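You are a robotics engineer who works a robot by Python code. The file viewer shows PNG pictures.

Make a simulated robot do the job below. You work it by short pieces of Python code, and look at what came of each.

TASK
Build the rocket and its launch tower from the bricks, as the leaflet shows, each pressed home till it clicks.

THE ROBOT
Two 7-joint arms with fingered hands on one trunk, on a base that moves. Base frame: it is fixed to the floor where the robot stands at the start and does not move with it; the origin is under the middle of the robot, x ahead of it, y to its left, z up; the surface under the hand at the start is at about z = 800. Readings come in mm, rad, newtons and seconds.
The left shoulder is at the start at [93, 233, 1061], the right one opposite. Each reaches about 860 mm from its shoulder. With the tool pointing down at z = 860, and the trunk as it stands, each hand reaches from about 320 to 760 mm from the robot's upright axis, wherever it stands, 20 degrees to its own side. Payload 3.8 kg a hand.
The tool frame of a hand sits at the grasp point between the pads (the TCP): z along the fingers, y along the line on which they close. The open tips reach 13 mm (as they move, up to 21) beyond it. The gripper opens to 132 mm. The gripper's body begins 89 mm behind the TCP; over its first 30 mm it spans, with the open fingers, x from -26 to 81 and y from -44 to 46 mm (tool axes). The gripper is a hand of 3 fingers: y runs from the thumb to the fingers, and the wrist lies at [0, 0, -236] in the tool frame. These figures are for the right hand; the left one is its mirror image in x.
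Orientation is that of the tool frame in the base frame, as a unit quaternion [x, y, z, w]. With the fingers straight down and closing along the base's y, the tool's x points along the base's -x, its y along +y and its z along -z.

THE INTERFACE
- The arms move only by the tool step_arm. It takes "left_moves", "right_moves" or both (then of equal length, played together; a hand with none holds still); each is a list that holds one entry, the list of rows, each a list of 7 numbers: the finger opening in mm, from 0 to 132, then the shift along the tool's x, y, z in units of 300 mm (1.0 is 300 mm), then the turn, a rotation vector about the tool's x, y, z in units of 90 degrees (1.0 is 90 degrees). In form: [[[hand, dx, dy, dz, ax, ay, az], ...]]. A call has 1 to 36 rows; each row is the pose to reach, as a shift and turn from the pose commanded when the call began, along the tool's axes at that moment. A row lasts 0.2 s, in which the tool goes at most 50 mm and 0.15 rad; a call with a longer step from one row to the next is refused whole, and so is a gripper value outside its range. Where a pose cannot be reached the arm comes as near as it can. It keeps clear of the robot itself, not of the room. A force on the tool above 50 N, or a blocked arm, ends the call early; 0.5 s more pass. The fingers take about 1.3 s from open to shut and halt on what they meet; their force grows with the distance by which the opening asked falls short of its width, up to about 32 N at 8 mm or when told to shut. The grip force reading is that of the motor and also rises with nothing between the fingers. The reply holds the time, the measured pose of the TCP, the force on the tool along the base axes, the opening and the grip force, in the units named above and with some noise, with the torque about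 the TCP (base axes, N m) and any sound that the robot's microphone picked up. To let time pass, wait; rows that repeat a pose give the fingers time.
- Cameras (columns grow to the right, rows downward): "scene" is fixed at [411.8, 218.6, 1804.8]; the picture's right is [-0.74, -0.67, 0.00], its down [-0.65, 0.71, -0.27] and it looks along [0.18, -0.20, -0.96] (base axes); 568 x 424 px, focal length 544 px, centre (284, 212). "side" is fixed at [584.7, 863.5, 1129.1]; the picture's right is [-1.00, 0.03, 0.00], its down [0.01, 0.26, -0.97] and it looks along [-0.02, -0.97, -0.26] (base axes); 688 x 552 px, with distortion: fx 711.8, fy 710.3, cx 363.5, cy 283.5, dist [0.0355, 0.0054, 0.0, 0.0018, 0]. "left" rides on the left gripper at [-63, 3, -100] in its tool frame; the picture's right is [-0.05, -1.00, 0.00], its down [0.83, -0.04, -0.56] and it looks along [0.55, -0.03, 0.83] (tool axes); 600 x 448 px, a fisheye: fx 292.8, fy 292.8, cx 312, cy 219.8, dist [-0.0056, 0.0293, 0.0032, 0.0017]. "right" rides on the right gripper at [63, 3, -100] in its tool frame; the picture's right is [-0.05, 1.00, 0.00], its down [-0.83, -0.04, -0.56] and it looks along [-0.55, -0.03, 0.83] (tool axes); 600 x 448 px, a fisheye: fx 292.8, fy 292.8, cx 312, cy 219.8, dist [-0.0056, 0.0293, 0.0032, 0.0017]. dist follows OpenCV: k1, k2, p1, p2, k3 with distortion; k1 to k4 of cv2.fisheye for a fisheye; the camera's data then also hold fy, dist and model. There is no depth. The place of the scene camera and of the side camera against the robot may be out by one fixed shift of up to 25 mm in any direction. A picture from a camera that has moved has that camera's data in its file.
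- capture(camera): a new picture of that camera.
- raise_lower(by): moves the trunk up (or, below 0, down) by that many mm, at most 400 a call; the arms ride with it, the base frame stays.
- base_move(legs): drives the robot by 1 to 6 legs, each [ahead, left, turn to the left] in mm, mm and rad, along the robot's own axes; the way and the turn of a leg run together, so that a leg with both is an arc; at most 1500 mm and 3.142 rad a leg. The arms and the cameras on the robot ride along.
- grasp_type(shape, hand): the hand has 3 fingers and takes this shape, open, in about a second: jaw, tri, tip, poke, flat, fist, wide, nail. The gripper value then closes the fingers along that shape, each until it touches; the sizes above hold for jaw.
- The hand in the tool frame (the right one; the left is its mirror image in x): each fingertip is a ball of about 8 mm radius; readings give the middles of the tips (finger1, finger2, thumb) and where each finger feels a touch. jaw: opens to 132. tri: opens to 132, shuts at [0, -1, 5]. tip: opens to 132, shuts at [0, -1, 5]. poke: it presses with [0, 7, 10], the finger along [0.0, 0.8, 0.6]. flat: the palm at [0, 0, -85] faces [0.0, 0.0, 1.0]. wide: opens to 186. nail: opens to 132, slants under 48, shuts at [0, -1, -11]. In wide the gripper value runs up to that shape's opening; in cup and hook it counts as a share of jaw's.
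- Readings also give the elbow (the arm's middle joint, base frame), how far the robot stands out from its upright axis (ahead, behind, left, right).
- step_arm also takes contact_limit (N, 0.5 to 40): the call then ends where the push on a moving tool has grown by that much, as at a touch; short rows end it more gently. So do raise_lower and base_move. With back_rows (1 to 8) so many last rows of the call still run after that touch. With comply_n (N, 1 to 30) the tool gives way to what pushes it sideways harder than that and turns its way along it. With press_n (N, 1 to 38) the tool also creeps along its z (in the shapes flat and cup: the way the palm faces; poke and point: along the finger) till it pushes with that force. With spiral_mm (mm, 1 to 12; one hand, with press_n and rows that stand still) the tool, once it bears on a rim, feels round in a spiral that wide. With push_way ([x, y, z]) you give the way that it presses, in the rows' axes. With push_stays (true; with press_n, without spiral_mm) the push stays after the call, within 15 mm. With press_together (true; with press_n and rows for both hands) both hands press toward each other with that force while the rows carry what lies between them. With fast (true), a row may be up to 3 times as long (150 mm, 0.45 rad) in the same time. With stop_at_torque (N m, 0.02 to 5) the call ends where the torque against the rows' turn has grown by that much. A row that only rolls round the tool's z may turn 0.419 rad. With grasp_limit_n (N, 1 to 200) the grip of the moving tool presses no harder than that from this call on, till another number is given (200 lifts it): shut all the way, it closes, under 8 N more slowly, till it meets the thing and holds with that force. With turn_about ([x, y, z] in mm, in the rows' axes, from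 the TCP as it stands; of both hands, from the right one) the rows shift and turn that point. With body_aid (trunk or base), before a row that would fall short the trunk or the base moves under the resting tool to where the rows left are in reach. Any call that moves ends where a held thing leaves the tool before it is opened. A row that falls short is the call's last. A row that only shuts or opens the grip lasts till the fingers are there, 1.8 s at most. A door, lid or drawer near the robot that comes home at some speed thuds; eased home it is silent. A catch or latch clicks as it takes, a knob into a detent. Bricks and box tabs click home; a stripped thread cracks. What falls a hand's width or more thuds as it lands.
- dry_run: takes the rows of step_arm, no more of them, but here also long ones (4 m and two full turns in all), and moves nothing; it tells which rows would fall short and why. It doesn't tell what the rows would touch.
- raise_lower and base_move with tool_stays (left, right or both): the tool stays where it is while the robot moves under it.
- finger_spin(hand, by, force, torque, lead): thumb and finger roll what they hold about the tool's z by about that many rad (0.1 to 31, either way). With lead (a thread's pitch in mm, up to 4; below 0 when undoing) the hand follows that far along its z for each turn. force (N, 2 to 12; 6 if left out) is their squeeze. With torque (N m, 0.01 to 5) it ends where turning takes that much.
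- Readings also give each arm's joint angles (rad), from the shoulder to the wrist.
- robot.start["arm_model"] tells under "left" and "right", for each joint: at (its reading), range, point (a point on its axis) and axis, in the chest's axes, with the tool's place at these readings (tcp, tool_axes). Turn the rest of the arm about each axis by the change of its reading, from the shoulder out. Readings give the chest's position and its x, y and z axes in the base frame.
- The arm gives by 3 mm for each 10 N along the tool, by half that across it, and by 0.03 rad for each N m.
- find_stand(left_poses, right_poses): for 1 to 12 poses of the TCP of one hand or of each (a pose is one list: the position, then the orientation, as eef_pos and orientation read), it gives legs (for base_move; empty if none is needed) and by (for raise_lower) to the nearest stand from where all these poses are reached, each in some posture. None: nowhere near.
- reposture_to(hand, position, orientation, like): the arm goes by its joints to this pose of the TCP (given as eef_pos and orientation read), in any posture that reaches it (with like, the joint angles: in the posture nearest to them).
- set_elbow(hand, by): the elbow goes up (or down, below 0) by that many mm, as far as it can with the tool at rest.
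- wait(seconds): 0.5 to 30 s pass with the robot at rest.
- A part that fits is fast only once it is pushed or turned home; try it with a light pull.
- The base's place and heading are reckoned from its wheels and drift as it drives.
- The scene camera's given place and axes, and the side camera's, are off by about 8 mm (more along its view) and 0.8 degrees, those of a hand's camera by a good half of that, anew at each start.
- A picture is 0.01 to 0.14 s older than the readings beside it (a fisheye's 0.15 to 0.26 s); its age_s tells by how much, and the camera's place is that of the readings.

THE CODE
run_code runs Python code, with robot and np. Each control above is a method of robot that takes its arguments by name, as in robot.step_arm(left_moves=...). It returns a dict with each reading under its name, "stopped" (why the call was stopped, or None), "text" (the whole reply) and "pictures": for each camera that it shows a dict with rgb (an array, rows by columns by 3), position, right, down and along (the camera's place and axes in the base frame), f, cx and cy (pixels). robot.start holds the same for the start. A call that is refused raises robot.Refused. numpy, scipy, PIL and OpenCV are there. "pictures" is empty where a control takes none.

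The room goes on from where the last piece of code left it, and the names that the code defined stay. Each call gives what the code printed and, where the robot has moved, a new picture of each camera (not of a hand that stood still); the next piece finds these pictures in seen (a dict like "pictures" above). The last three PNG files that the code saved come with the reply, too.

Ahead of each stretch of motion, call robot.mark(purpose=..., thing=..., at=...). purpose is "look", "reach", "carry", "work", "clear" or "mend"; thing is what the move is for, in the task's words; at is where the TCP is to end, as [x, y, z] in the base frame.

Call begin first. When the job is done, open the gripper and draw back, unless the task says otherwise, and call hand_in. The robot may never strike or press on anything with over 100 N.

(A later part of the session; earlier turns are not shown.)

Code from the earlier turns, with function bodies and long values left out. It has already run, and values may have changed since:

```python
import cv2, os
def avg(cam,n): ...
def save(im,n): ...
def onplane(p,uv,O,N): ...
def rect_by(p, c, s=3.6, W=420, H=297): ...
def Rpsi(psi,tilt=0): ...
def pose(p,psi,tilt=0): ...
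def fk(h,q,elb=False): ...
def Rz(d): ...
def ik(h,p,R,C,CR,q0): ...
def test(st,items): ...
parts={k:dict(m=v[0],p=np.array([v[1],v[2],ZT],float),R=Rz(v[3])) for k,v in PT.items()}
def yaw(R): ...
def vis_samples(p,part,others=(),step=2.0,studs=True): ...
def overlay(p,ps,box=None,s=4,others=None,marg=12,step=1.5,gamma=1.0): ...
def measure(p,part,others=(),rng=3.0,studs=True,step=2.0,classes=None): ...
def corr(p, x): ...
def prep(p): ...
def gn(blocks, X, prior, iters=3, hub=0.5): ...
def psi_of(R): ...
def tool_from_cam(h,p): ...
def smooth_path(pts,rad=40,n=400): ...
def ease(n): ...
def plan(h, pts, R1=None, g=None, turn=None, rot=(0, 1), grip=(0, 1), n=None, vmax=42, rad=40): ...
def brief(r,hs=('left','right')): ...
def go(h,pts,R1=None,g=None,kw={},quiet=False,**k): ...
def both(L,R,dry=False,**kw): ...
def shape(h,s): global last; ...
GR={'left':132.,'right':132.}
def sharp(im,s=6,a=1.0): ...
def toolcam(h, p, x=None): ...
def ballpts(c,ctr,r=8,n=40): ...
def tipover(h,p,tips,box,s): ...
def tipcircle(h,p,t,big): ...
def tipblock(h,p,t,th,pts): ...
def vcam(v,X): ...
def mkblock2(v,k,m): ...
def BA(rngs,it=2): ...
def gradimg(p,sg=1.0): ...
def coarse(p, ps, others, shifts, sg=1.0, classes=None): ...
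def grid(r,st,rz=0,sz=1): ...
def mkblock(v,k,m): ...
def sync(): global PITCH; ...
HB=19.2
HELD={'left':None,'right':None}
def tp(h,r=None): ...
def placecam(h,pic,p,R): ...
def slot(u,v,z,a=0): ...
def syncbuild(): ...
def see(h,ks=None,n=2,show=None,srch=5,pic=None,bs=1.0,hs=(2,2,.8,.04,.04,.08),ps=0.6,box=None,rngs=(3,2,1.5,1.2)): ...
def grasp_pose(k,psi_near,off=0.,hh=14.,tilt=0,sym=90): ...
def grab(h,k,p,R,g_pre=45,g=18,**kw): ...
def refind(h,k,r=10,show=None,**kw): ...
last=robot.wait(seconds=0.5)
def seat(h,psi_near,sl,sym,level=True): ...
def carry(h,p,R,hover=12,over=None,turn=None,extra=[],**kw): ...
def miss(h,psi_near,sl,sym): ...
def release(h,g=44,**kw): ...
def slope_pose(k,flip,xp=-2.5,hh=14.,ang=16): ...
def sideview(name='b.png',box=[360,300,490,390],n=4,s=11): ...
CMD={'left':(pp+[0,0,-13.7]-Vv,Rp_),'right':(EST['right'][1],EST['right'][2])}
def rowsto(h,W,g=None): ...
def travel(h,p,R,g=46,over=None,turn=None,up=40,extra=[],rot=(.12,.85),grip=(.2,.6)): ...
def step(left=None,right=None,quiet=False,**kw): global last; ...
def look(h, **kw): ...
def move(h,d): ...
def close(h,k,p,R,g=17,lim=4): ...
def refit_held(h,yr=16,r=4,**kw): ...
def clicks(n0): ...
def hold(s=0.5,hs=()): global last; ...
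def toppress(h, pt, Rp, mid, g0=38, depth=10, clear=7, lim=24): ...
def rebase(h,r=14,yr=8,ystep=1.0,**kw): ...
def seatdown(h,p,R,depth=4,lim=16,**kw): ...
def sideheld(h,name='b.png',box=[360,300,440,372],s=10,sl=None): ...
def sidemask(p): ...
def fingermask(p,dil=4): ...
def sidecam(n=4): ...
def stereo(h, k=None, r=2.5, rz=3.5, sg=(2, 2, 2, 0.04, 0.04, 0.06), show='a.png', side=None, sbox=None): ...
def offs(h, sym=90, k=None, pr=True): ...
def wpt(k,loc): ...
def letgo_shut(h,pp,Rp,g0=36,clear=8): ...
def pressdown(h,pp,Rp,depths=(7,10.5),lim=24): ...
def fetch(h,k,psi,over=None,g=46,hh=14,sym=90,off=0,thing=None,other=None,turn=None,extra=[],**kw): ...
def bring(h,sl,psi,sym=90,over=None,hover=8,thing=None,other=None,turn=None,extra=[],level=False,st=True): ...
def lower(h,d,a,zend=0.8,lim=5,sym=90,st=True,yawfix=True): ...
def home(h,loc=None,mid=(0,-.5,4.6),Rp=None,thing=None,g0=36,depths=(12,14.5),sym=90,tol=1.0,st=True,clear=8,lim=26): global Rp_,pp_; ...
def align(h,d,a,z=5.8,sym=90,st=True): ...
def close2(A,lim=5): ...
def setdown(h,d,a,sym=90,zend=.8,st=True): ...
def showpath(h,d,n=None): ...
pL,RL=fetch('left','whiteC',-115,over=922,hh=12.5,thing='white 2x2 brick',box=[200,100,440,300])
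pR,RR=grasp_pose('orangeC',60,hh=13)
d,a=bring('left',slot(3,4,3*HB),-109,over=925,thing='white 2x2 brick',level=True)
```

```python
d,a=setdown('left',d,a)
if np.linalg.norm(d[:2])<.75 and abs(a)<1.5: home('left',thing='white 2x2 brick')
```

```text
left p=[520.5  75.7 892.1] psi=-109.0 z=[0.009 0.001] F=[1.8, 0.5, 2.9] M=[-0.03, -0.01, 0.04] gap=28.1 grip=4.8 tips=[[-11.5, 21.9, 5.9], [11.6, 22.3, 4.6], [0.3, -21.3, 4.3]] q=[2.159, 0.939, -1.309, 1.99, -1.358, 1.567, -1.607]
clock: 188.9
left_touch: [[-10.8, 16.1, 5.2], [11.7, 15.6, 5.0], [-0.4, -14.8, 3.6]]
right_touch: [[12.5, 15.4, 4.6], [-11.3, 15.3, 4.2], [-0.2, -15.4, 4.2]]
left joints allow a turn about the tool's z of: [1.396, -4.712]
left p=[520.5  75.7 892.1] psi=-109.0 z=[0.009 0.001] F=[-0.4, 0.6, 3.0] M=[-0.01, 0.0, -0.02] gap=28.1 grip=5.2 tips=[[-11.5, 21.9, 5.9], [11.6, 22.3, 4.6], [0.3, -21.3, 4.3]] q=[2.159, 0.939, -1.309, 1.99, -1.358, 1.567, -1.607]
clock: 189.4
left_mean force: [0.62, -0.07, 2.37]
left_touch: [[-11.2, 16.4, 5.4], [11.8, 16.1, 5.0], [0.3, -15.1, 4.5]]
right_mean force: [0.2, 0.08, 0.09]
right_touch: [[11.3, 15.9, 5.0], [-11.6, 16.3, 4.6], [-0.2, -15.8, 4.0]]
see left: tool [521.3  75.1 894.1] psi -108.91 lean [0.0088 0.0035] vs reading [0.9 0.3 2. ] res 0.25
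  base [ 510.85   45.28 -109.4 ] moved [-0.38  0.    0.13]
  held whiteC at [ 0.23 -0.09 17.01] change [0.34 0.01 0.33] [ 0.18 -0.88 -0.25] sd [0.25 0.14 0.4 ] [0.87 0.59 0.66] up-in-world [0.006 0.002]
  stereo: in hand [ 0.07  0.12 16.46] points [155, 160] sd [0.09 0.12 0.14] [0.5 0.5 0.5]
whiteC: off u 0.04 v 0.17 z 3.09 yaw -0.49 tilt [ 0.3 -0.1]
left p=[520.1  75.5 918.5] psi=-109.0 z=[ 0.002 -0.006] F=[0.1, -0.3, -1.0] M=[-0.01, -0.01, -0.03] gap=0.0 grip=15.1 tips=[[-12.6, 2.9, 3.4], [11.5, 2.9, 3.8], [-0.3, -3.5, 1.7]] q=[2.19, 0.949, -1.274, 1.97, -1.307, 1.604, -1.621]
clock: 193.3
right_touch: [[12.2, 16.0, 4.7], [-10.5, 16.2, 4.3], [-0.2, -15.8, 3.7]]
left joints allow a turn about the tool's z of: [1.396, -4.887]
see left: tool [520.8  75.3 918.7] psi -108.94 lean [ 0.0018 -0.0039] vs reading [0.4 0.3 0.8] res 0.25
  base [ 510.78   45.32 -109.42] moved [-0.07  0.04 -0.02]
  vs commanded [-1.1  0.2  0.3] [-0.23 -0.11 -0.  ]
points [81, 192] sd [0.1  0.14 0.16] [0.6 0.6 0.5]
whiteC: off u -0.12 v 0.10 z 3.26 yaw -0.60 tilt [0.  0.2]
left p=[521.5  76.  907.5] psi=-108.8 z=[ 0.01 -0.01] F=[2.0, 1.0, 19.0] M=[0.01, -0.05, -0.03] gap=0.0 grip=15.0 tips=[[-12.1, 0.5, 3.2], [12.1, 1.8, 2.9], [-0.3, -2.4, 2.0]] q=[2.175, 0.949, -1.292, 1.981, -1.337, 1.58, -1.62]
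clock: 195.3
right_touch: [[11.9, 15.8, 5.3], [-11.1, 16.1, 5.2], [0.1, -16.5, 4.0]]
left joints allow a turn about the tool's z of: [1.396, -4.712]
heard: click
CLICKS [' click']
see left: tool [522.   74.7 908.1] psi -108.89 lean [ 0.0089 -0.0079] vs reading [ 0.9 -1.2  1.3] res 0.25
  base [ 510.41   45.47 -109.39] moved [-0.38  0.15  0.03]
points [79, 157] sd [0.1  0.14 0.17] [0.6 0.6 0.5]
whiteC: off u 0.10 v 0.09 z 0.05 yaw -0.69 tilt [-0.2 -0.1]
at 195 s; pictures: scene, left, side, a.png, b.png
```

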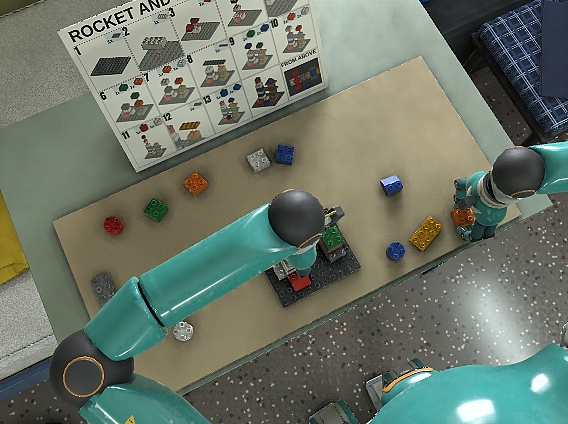

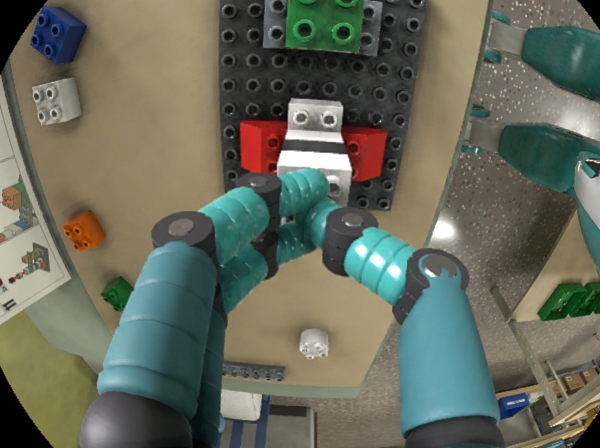

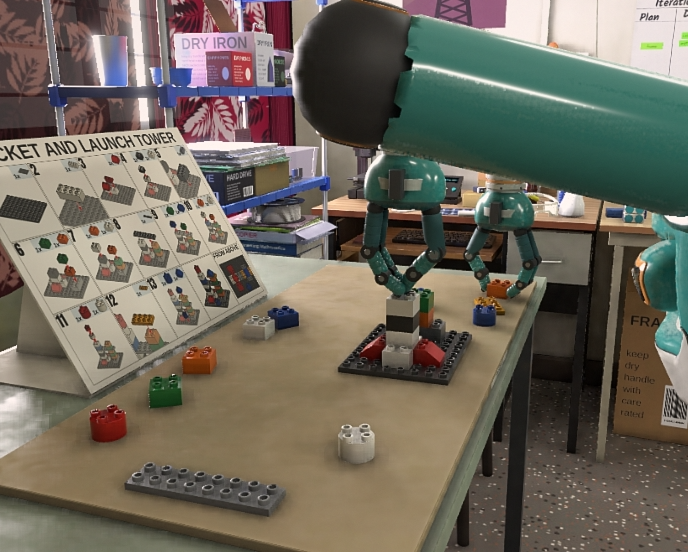

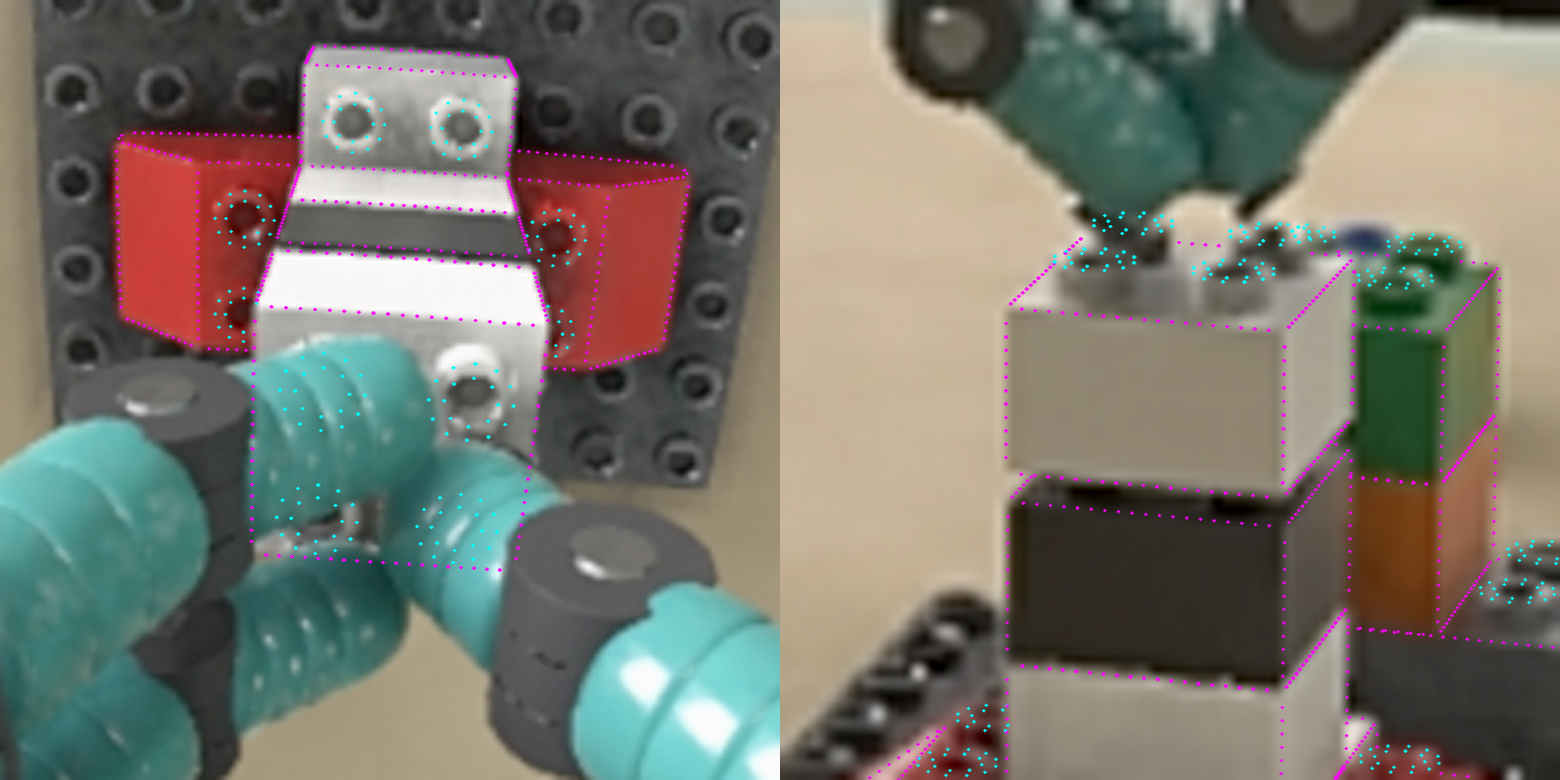

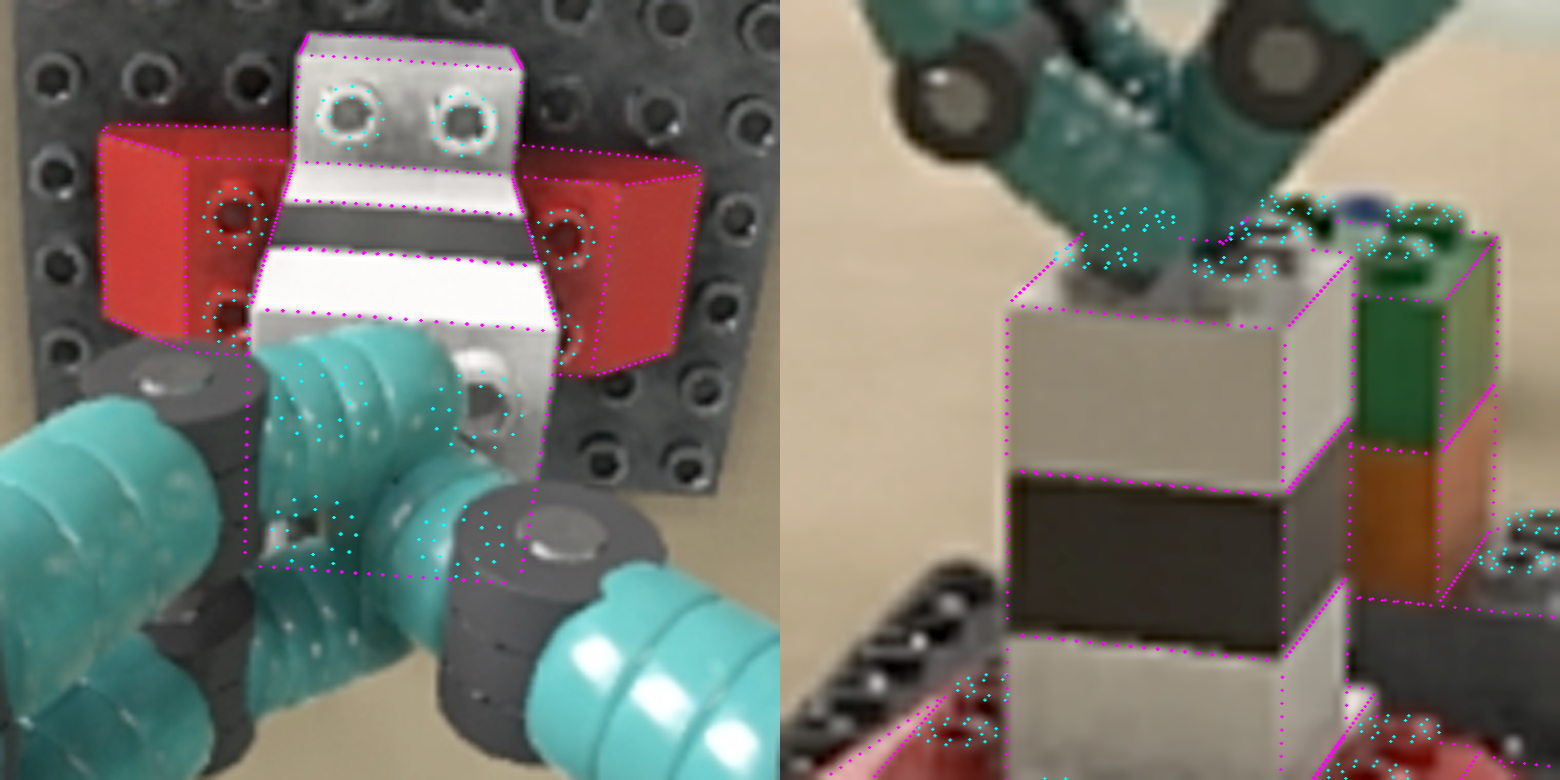

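```python
see('right',bs=.2)
q=parts['grayplate']; print(q['p'],yaw(q['R']))
pH=q['p']+[0,0,62]; RH=Rpsi(yaw(q['R']))
dL=travel('left',pH,RH,g=132,over=945,grip=(.25,.95))
p,R=seat('right',70,slot(8,4,3*HB),90,level=True)
both(dL,travel('right',p+[0,0,8],R,g=17,over=925),dry=True)
showpath('left',dL); showpath('right',travel('right',p+[0,0,8],R,g=17,over=925))
```

```text
see right: tool [ 345.4 -207.6  827.7] psi 58.28 lean [0.0023 0.0031] vs reading [-0.3 -0.2  1.7] res 0.35
  held orangeC at [-0.28  0.81 16.82] change [ 0.21  0.5  -0.25] [ 0.17  0.16 -0.01] sd [0.25 0.13 0.39] [0.86 0.57 0.54] up-in-world [0.008 0.007]
[702.66834761 348.62670601 810.5       ] -19.645172160565934
every row is in reach
left fingertips at the last pose, as now bent (base frame): [[715.0, 346.0, 867.0], [693.0, 355.0, 867.0], [703.0, 348.0, 868.0]]
right fingertips at the last pose, as now bent (base frame): [[471.0, -5.0, 892.0], [479.0, 18.0, 892.0], [517.0, -8.0, 893.0]]
[521.9  75.2 908.3] 0 -109
[525.   80.  929.6] 0 -109
[537.6  99.  943.4] 0 -106
[552.6 121.7 945. ] 0 -98
[567.6 144.4 945. ] 5 -90
[582.7 167.2 945. ] 17 -82
[597.7 190.  945. ] 30 -74
[612.8 212.8 945. ] 42 -66
[627.9 235.5 945. ] 54 -58
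[642.9 258.3 945. ] 67 -50
[658.  281.1 945. ] 79 -42
[673.  303.8 945. ] 92 -34
[688.  326.4 942.5] 104 -25
[699.5 343.9 926.2] 117 -20
[702.7 348.6 899.8] 129 -20
[702.7 348.6 879.9] 132 -20
[702.7 348.6 872.5] 132 -20
[ 346.2 -207.   842.3] 17 58
[ 346.2 -207.   873.4] 17 58
[ 351.  -200.4  909.9] 17 60
[ 370.5 -173.3  924.8] 17 62
[ 392.7 -142.4  925. ] 17 64
[ 415.  -111.6  925. ] 17 66
[437.2 -80.7 925. ] 17 68
[459.4 -49.9 925. ] 17 69
[481.6 -19.1 923.4] 17 71
[ 4.947e+02 -9.000e-01  9.096e+02] 17 71
[ 4.952e+02 -1.000e-01  8.993e+02] 17 71
at 195 s; pictures: scene, side
```

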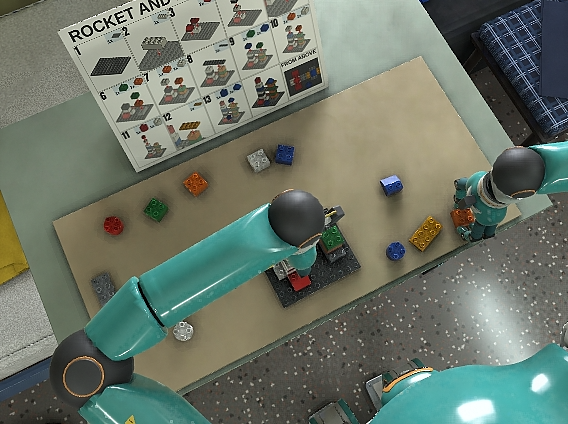

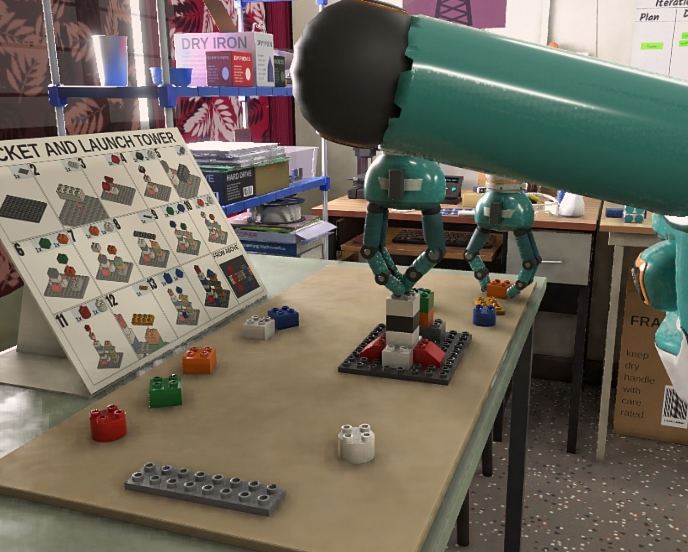

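```python
pH=q['p']+[0,0,115]
dL=travel('left',pH,RH,g=132,over=945,grip=(.25,.95))
d,a=bring('right',slot(8,4,3*HB),70,over=925,thing='orange 2x2 brick',level=True,other=dL)
```

```text
left p=[702.6 349.7 923.1] psi=-19.7 z=[-0.006 -0.001] F=[-0.1, 0.1, 0.4] M=[0.0, -0.01, -0.01] gap=131.7 grip=0.1 tips=[[-11.8, 74.2, 5.9], [12.8, 74.4, 4.7], [0.2, -74.5, 4.2]] q=[2.087, 1.604, -1.408, 1.696, -1.309, 1.623, -1.018]
right p=[ 4.950e+02 -3.000e-01  8.961e+02] psi=70.6 z=[0.005 0.003] F=[-0.3, 0.8, -0.1] M=[-0.03, 0.0, -0.01] gap=28.2 grip=4.6 tips=[[12.0, 21.8, 4.9], [-12.2, 21.8, 5.7], [0.4, -22.3, 3.3]] q=[2.063, 0.833, -1.162, 1.936, 1.723, -1.684, -1.557]
clock: 199.2
right_touch: [[11.8, 15.7, 4.5], [-12.0, 15.2, 5.3], [-0.1, -15.7, 3.9]]
left joints allow a turn about the tool's z of: [1.92, -4.014]
right joints allow a turn about the tool's z of: [4.887, -1.396]
see right: tool [4.948e+02 1.000e-01 8.965e+02] psi 70.56 lean [0.0046 0.0057] vs reading [ 0.   0.6 -0.5] res 0.32
  base [ 510.17   45.76 -109.46] moved [-0.23  0.29 -0.07]
  held orangeC at [ 0.18  0.47 16.37] change [ 0.31 -0.16 -0.46] [0.85 0.74 0.52] sd [0.24 0.14 0.39] [0.85 0.54 0.59] up-in-world [-0.006  0.024]
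  vs commanded [-0.4  0.2 -2.8] [ 0.33 -0.26  0.01]
  stereo: in hand [ 0.44  0.36 15.8 ] points [164, 178] sd [0.09 0.12 0.16] [0.5 0.6 0.4]
orangeC: off u 0.73 v 0.38 z 6.23 yaw -0.75 tilt [-1.1 -1.2]
at 200 s; pictures: scene, right, left, side, a.png
```

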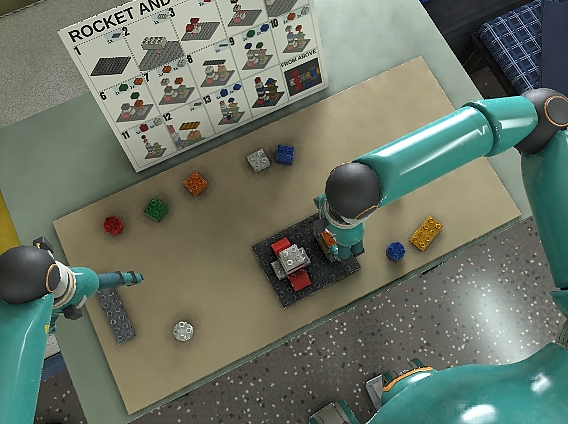

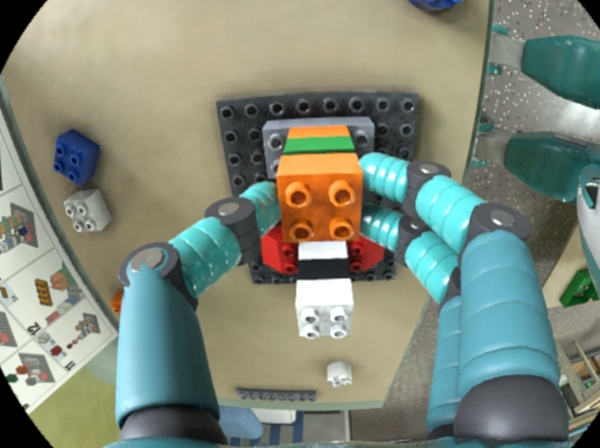

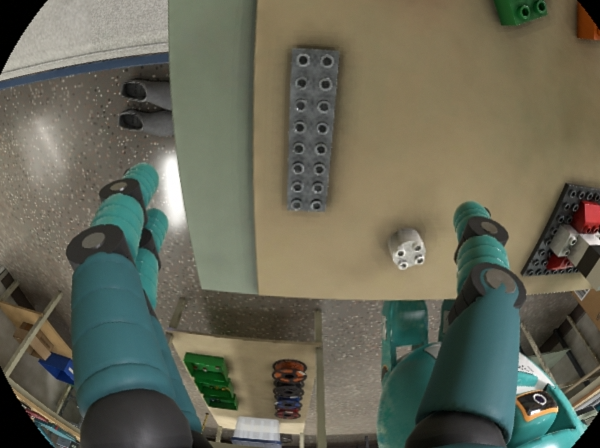

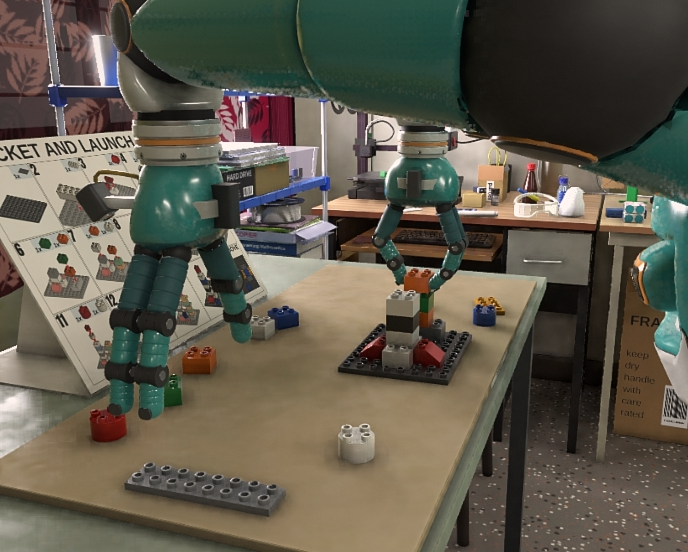

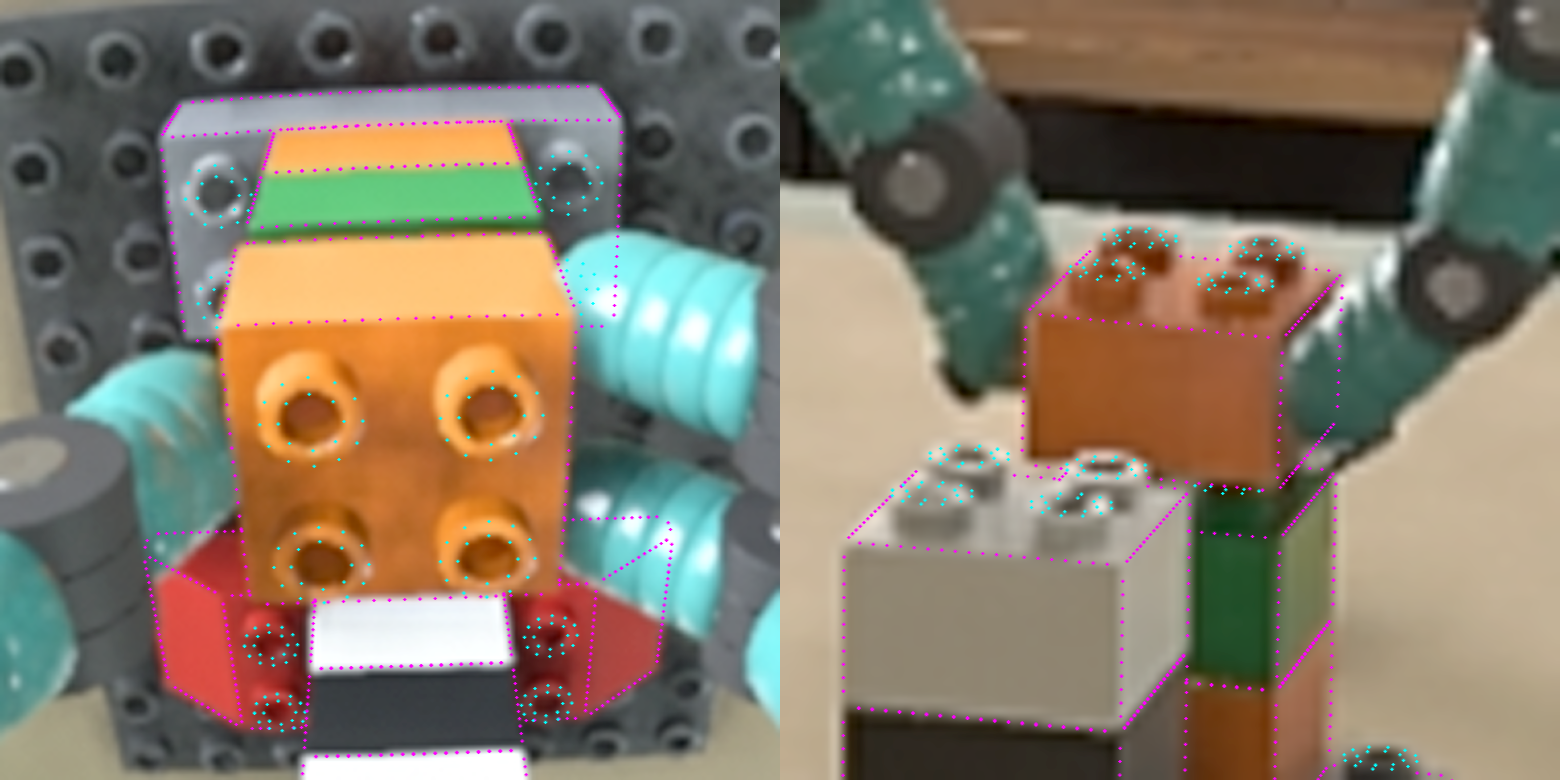

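```python
d,a=setdown('right',d,a)
if np.linalg.norm(d[:2])<.75 and abs(a)<1.5: home('right',thing='orange 2x2 brick')
```

```text
right p=[ 4.962e+02 -1.000e-01  8.936e+02] psi=71.4 z=[0.002 0.004] F=[0.2, -0.6, 4.4] M=[0.02, -0.01, -0.04] gap=28.5 grip=4.7 tips=[[12.0, 21.8, 4.9], [-12.2, 21.8, 5.7], [0.4, -22.3, 3.3]] q=[2.058, 0.829, -1.166, 1.932, 1.717, -1.684, -1.573]
clock: 201.3
right_touch: [[12.3, 16.2, 4.5], [-10.7, 15.9, 4.9], [-0.1, -16.3, 4.3]]
right joints allow a turn about the tool's z of: [5.061, -1.396]
right p=[ 4.962e+02 -1.000e-01  8.936e+02] psi=71.4 z=[0.002 0.004] F=[-0.4, 0.4, 3.3] M=[0.02, 0.03, 0.0] gap=28.5 grip=5.0 tips=[[12.0, 21.8, 4.9], [-12.2, 21.8, 5.7], [0.4, -22.3, 3.3]] q=[2.058, 0.829, -1.166, 1.932, 1.717, -1.684, -1.573]
clock: 201.8
left_mean force: [0.24, -0.24, -0.36]
right_mean force: [0.14, -0.44, 4.35]
right_touch: [[11.7, 16.3, 5.1], [-10.7, 15.6, 5.7], [0.1, -15.9, 4.4]]
see right: tool [4.952e+02 2.000e-01 8.934e+02] psi 71.36 lean [0.001  0.0034] vs reading [ 0.3 -0.1  0.1] res 0.29
  base [ 510.13   45.8  -109.47] moved [-0.04  0.04 -0.01]
  held orangeC at [ 0.14  0.37 15.55] change [-0.21 -0.2  -0.24] [-1.11 -0.52 -0.03] sd [0.24 0.15 0.38] [0.87 0.54 0.56] up-in-world [0.005 0.012]
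  stereo: in hand [ 0.29  0.53 15.12] points [159, 156] sd [0.1  0.12 0.17] [0.5 0.6 0.4]
orangeC: off u 0.40 v 0.61 z 3.80 yaw 0.06 tilt [-0.4  0.6]
right p=[ 4.952e+02 -7.000e-01  9.183e+02] psi=71.4 z=[-0.005 -0.006] F=[-0.6, -0.8, -0.3] M=[-0.02, 0.01, 0.01] gap=0.2 grip=15.4 tips=[[12.6, 4.2, 3.1], [-11.9, 3.2, 4.9], [-0.7, -6.4, 2.8]] q=[2.1, 0.826, -1.136, 1.906, 1.768, -1.73, -1.573]
clock: 205.5
right joints allow a turn about the tool's z of: [4.712, -1.396]
see right: tool [494.    1.  919.1] psi 71.40 lean [-0.0062 -0.0049] vs reading [-0.3  0.5  0.7] res 0.30
  base [ 510.49   45.36 -109.21] moved [ 0.36 -0.44  0.26]
  vs commanded [0.2 0.1 0.7] [-0.28  0.36  0.09]
points [83, 196] sd [0.12 0.12 0.19] [0.6 0.7 0.5]
orangeC: off u 0.11 v -0.37 z 3.71 yaw 0.37 tilt [-0.9  0.8]
right p=[495.6   1.7 907.5] psi=71.4 z=[ 0.004 -0.005] F=[-1.0, -0.5, 19.1] M=[-0.01, 0.04, -0.03] gap=0.2 grip=15.2 tips=[[11.5, 0.9, 3.2], [-11.6, 0.8, 3.4], [-0.4, -1.8, 2.0]] q=[2.075, 0.826, -1.145, 1.922, 1.738, -1.71, -1.569]
clock: 207.6
right joints allow a turn about the tool's z of: [5.061, -1.396]
heard: click
CLICKS [' click']
see right: tool [4.945e+02 9.000e-01 9.072e+02] psi 71.38 lean [-0.0007 -0.0026] vs reading [-0.1  0.1  0.1] res 0.29
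  base [ 510.41   45.28 -109.19] moved [-0.09 -0.09  0.02]
points [80, 145] sd [0.12 0.14 0.2 ] [0.6 0.7 0.5]
orangeC: off u 0.01 v -0.21 z -0.12 yaw -0.05 tilt [-0.5  0.3]
at 208 s; pictures: scene, right, side, a.png, b.png
```

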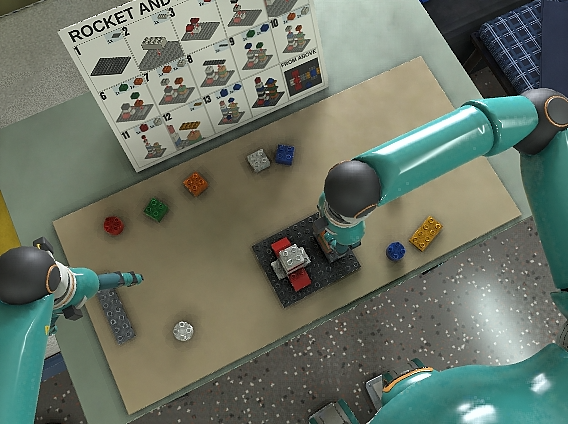

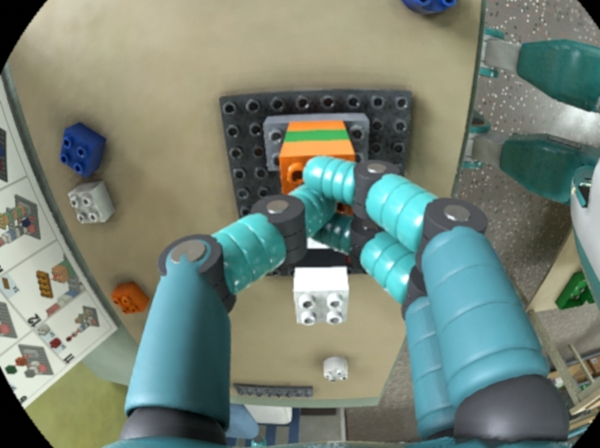

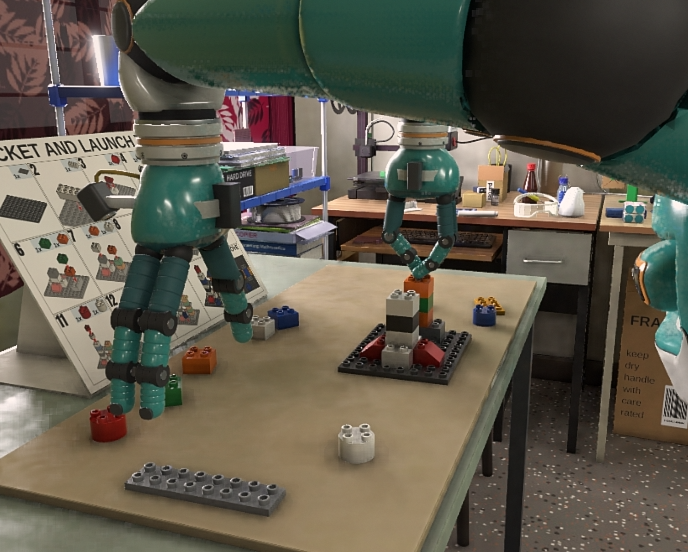

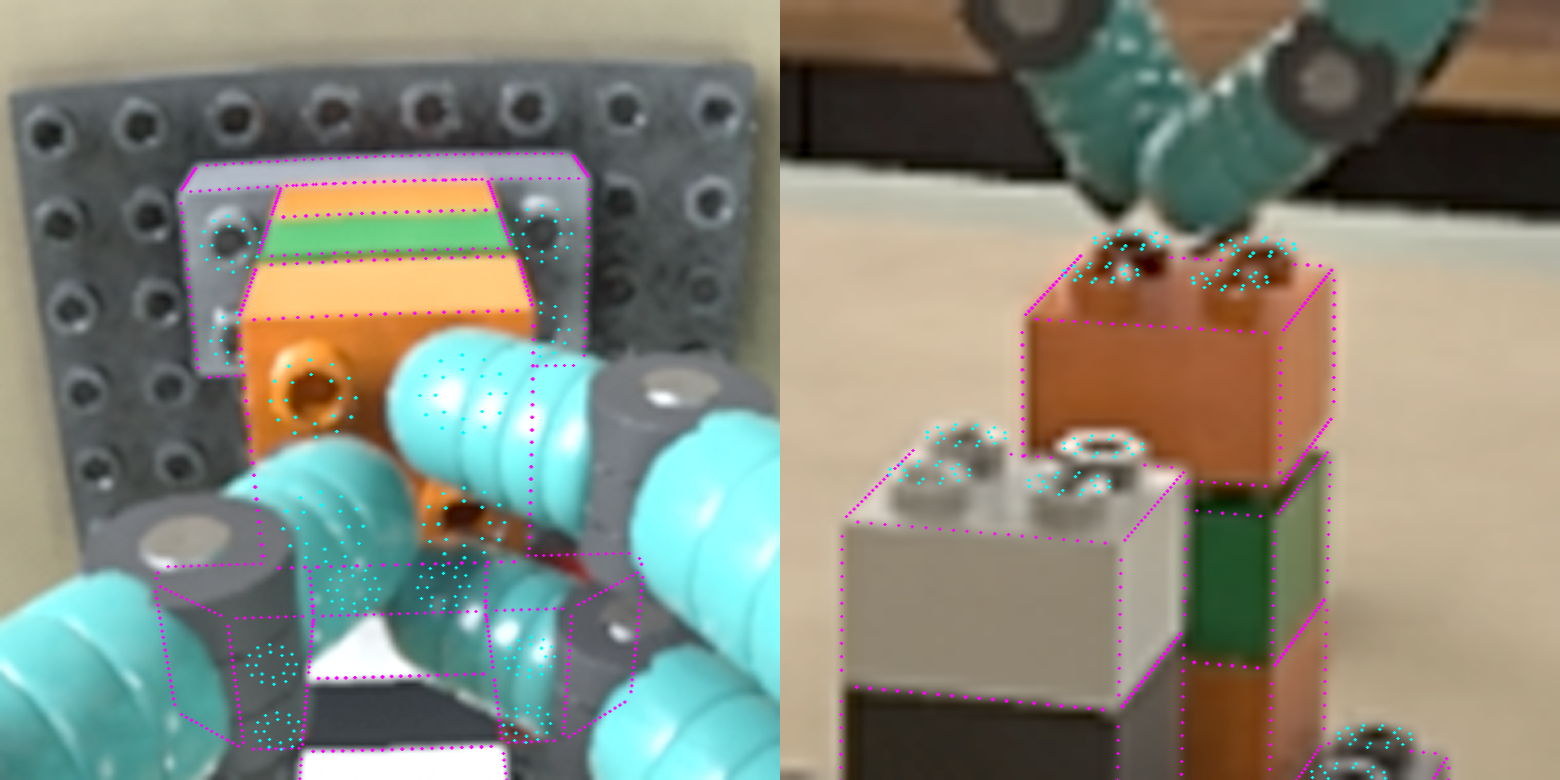

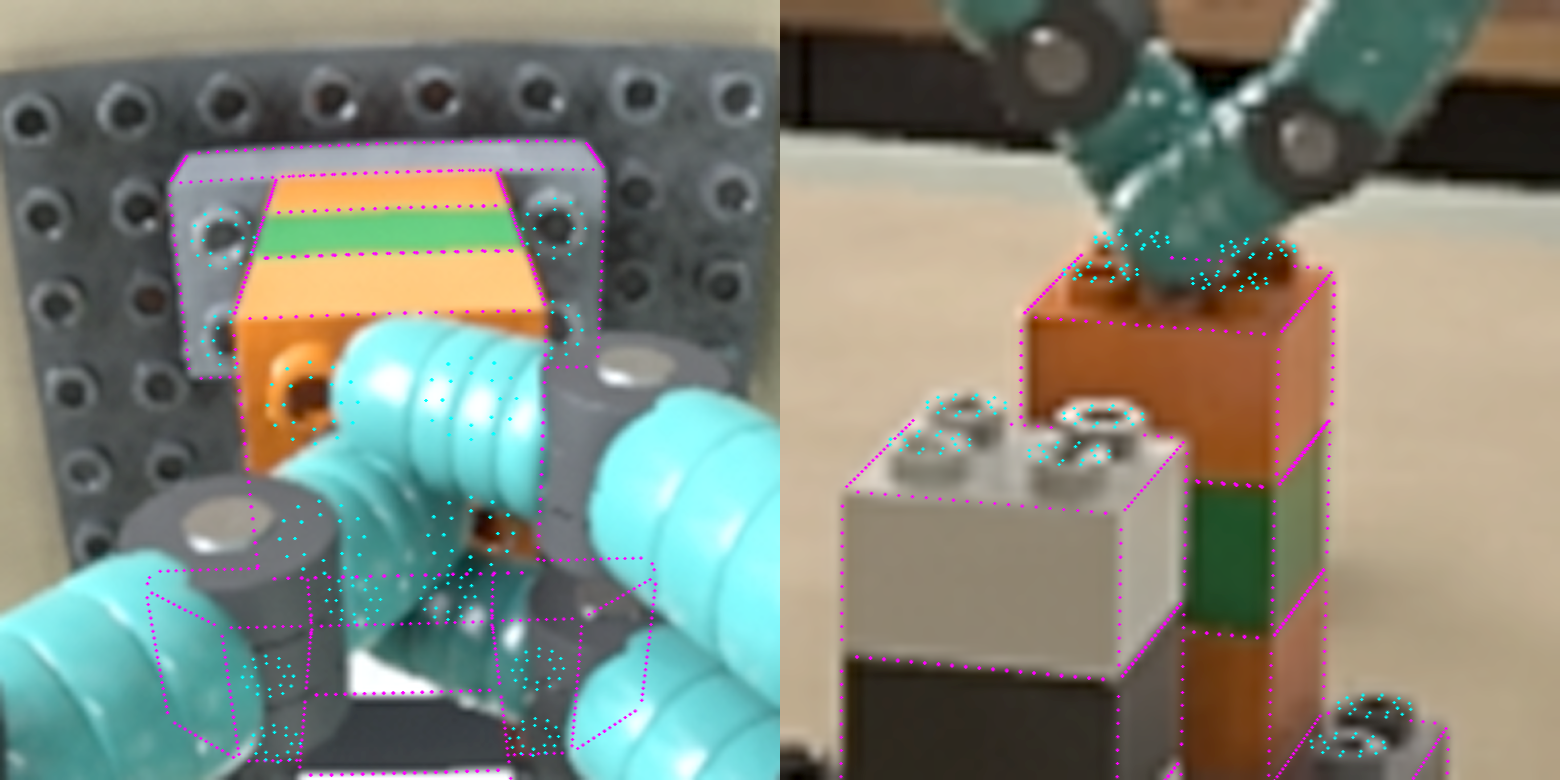

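```python
q=parts['grayplate']
robot.mark(purpose='reach',thing='grey 2x8 plate',at=[float(v) for v in q['p']+[0,0,12]])
shape('left','nail'); print(last['text'])
look('left',show='a.png',box=[200,20,440,300],bs=.2,ps=1.5)
print(q['p'],yaw(q['R']),GR)
```

```text
left p=[701.9 350.9 923.3] psi=-19.8 z=[-0.004  0.001] F=[0.7, 0.0, 0.5] M=[-0.02, -0.01, 0.03] gap=131.6 grip=0.1 tips=[[-11.8, 74.2, 5.9], [12.8, 74.4, 4.7], [-0.3, -76.1, 3.6]] q=[2.087, 1.604, -1.408, 1.698, -1.309, 1.623, -1.016]
clock: 208.5
clock: 208.5
left_eef_pos: [701.9, 350.9, 923.3]
left_orientation: [0.172, 0.985, 0.0, -0.002]
left_ft_force: [0.7, 0.0, 0.5]
left_moment: [-0.02, -0.01, 0.03]
left_finger_gap: 131.6
left_grasp_force: 0.1
left_shape: nail
left_fingertips: [[-11.8, 74.2, 5.9], [12.8, 74.4, 4.7], [-0.3, -76.1, 3.6]]
left_joint angles: [2.087, 1.604, -1.408, 1.698, -1.309, 1.623, -1.016]
left_elbow: [497.1, 563.0, 1140.1]
right_eef_pos: [495.6, 1.7, 907.5]
right_orientation: [-0.584, 0.812, -0.003, 0.0]
right_ft_force: [-0.7, 0.4, 17.6]
right_moment: [0.05, 0.04, -0.01]
right_finger_gap: 0.2
right_grasp_force: 15.3
right_shape: jaw
right_fingertips: [[11.5, 0.9, 3.2], [-11.6, 0.8, 3.4], [-0.4, -1.8, 2.0]]
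right_joint angles: [2.075, 0.826, -1.143, 1.922, 1.738, -1.712, -1.569]
right_elbow: [373.2, -269.6, 1099.8]
trunk travel left (down, up): [-349.0, 132.0]
robot x, y, heading: [97.5, 165.7, -0.328]
stands out: [600.0, 280.0, 579.0, 380.0]
chest position: [141.3, 151.8, 1047.1]
chest axes: [[0.8269, -0.284, -0.4853], [0.3248, 0.9458, 0.0], [0.459, -0.1576, 0.8743]]
see left: tool [702.1 349.8 924.9] psi -19.79 lean [-0.005   0.0008] vs reading [ 0.2 -0.7  2.1] res 0.17
  vs commanded [-0.5  1.1 -0.6] [ 0.05  0.29 -0.15]
[701.9025576  348.89433348 810.5       ] -19.706979954772773 {'left': 131.6, 'right': 0.0}
at 208 s; pictures: scene, side, a.png
```

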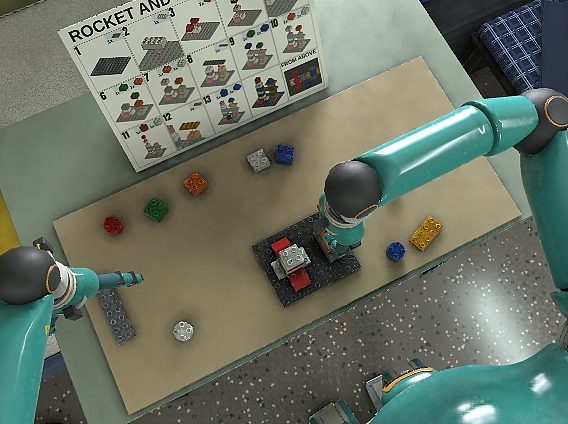

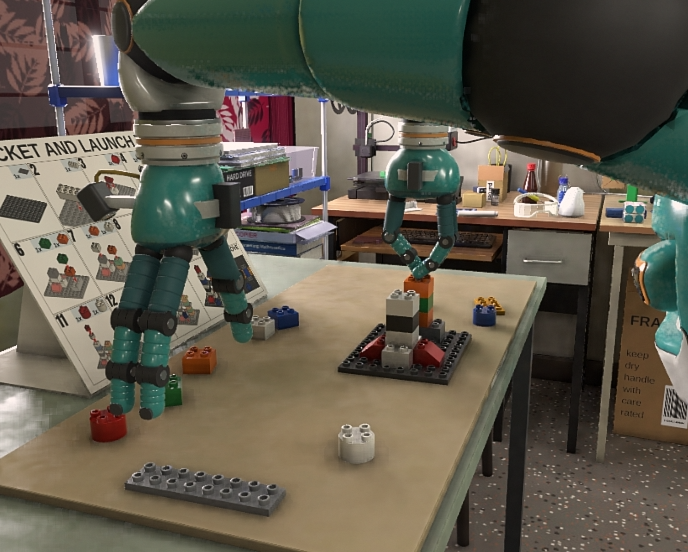

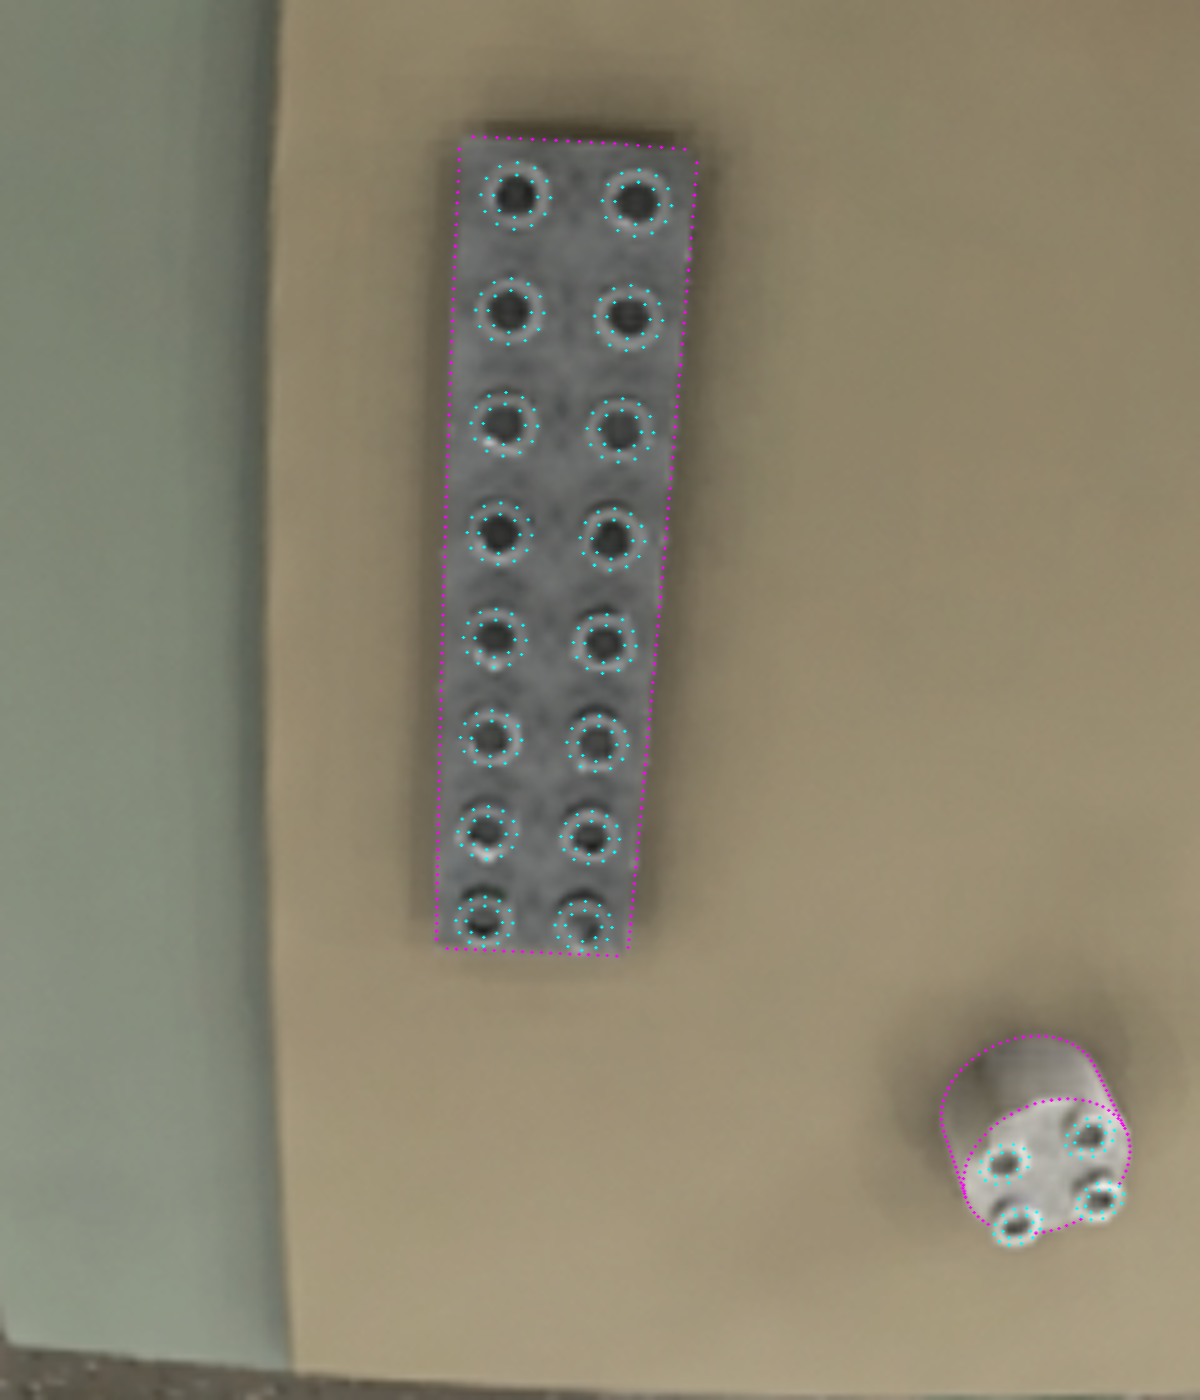

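```python
q=parts['grayplate']; RL=Rpsi(yaw(q['R'])); pL=q['p']+RL@[5,.4,0]+[0,0,17]
dL=dict(pts=[pL+[0,0,50],pL],R1=RL,g=42,rot=(0,.5),grip=(0,.7),rad=30)
pR,RR=grasp_pose('blue',35,hh=13); dR=travel('right',pR,RR,g=44,over=940)
both(dL,dR,dry=True)
both(dL,dR); hold(.5)
look('right',show='b.png',box=[200,100,440,300],bs=.3); look('left',show='a.png',box=[180,80,440,340],bs=.2)
pR,RR=grasp_pose('blue',35,hh=13); print(np.round(pR-CMD['right'][0],1))
RL=Rpsi(yaw(q['R'])); pL=q['p']+RL@[5,.4,0]+[0,0,17]; print(np.round(pL-CMD['left'][0],1))
sp=avg('side',3); im=cv2.resize(sp['rgb'][400:530,120:300],None,fx=7,fy=7,interpolation=cv2.INTER_CUBIC); save(im,'c.png')
```

```text
every row is in reach
left fingertips at the last pose, as now bent (base frame): [[735.0, 416.0, 821.0], [712.0, 424.0, 821.0], [673.0, 279.0, 822.0]]
right fingertips at the last pose, as now bent (base frame): [[663.0, -80.0, 826.0], [683.0, -67.0, 827.0], [674.0, -76.0, 828.0]]
left p=[698.8 349.4 827. ] psi=-19.7 z=[-0.002 -0.002] F=[0.0, 0.7, -0.1] M=[0.01, -0.02, -0.02] gap=45.9 grip=1.4 tips=[[-12.3, 29.4, -11.2], [11.7, 28.9, -10.5], [0.0, -32.4, -11.2]] q=[1.951, 1.599, -1.513, 1.777, -1.389, 1.379, -0.988]
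right p=[673.7 -75.3 829.2] psi=32.2 z=[ 0.007 -0.002] F=[0.2, 0.0, 0.8] M=[-0.01, -0.02, -0.01] gap=43.7 grip=0.1 tips=[[12.1, 30.5, 5.2], [-12.9, 30.3, 5.1], [0.3, -31.6, 3.4]] q=[2.032, 0.611, -1.285, 1.084, 1.571, -1.588, -1.545]
clock: 210.9
left joints allow a turn about the tool's z of: [1.92, -4.014]
right joints allow a turn about the tool's z of: [4.538, -1.396]
see right: tool [673.6 -74.9 829.8] psi 32.06 lean [ 0.0068 -0.0012] vs reading [ 0.1 -0.6  0.5] res 0.25
  vs commanded [ 1.  -1.9  1.3] [-0.07 -0.39 -0.15]
see left: tool [699.  350.  827.4] psi -19.72 lean [-0.0034 -0.0008] vs reading [0.2 1.1 0.9] res 0.21
  vs commanded [ 1.6 -1.  -0.1] [-0.04  0.19 -0.01]
[-0.7  1.7 -1.3]
[-1.7  0.8  0.1]
at 211 s; pictures: scene, right, left, side, b.png, a.png, c.png
```

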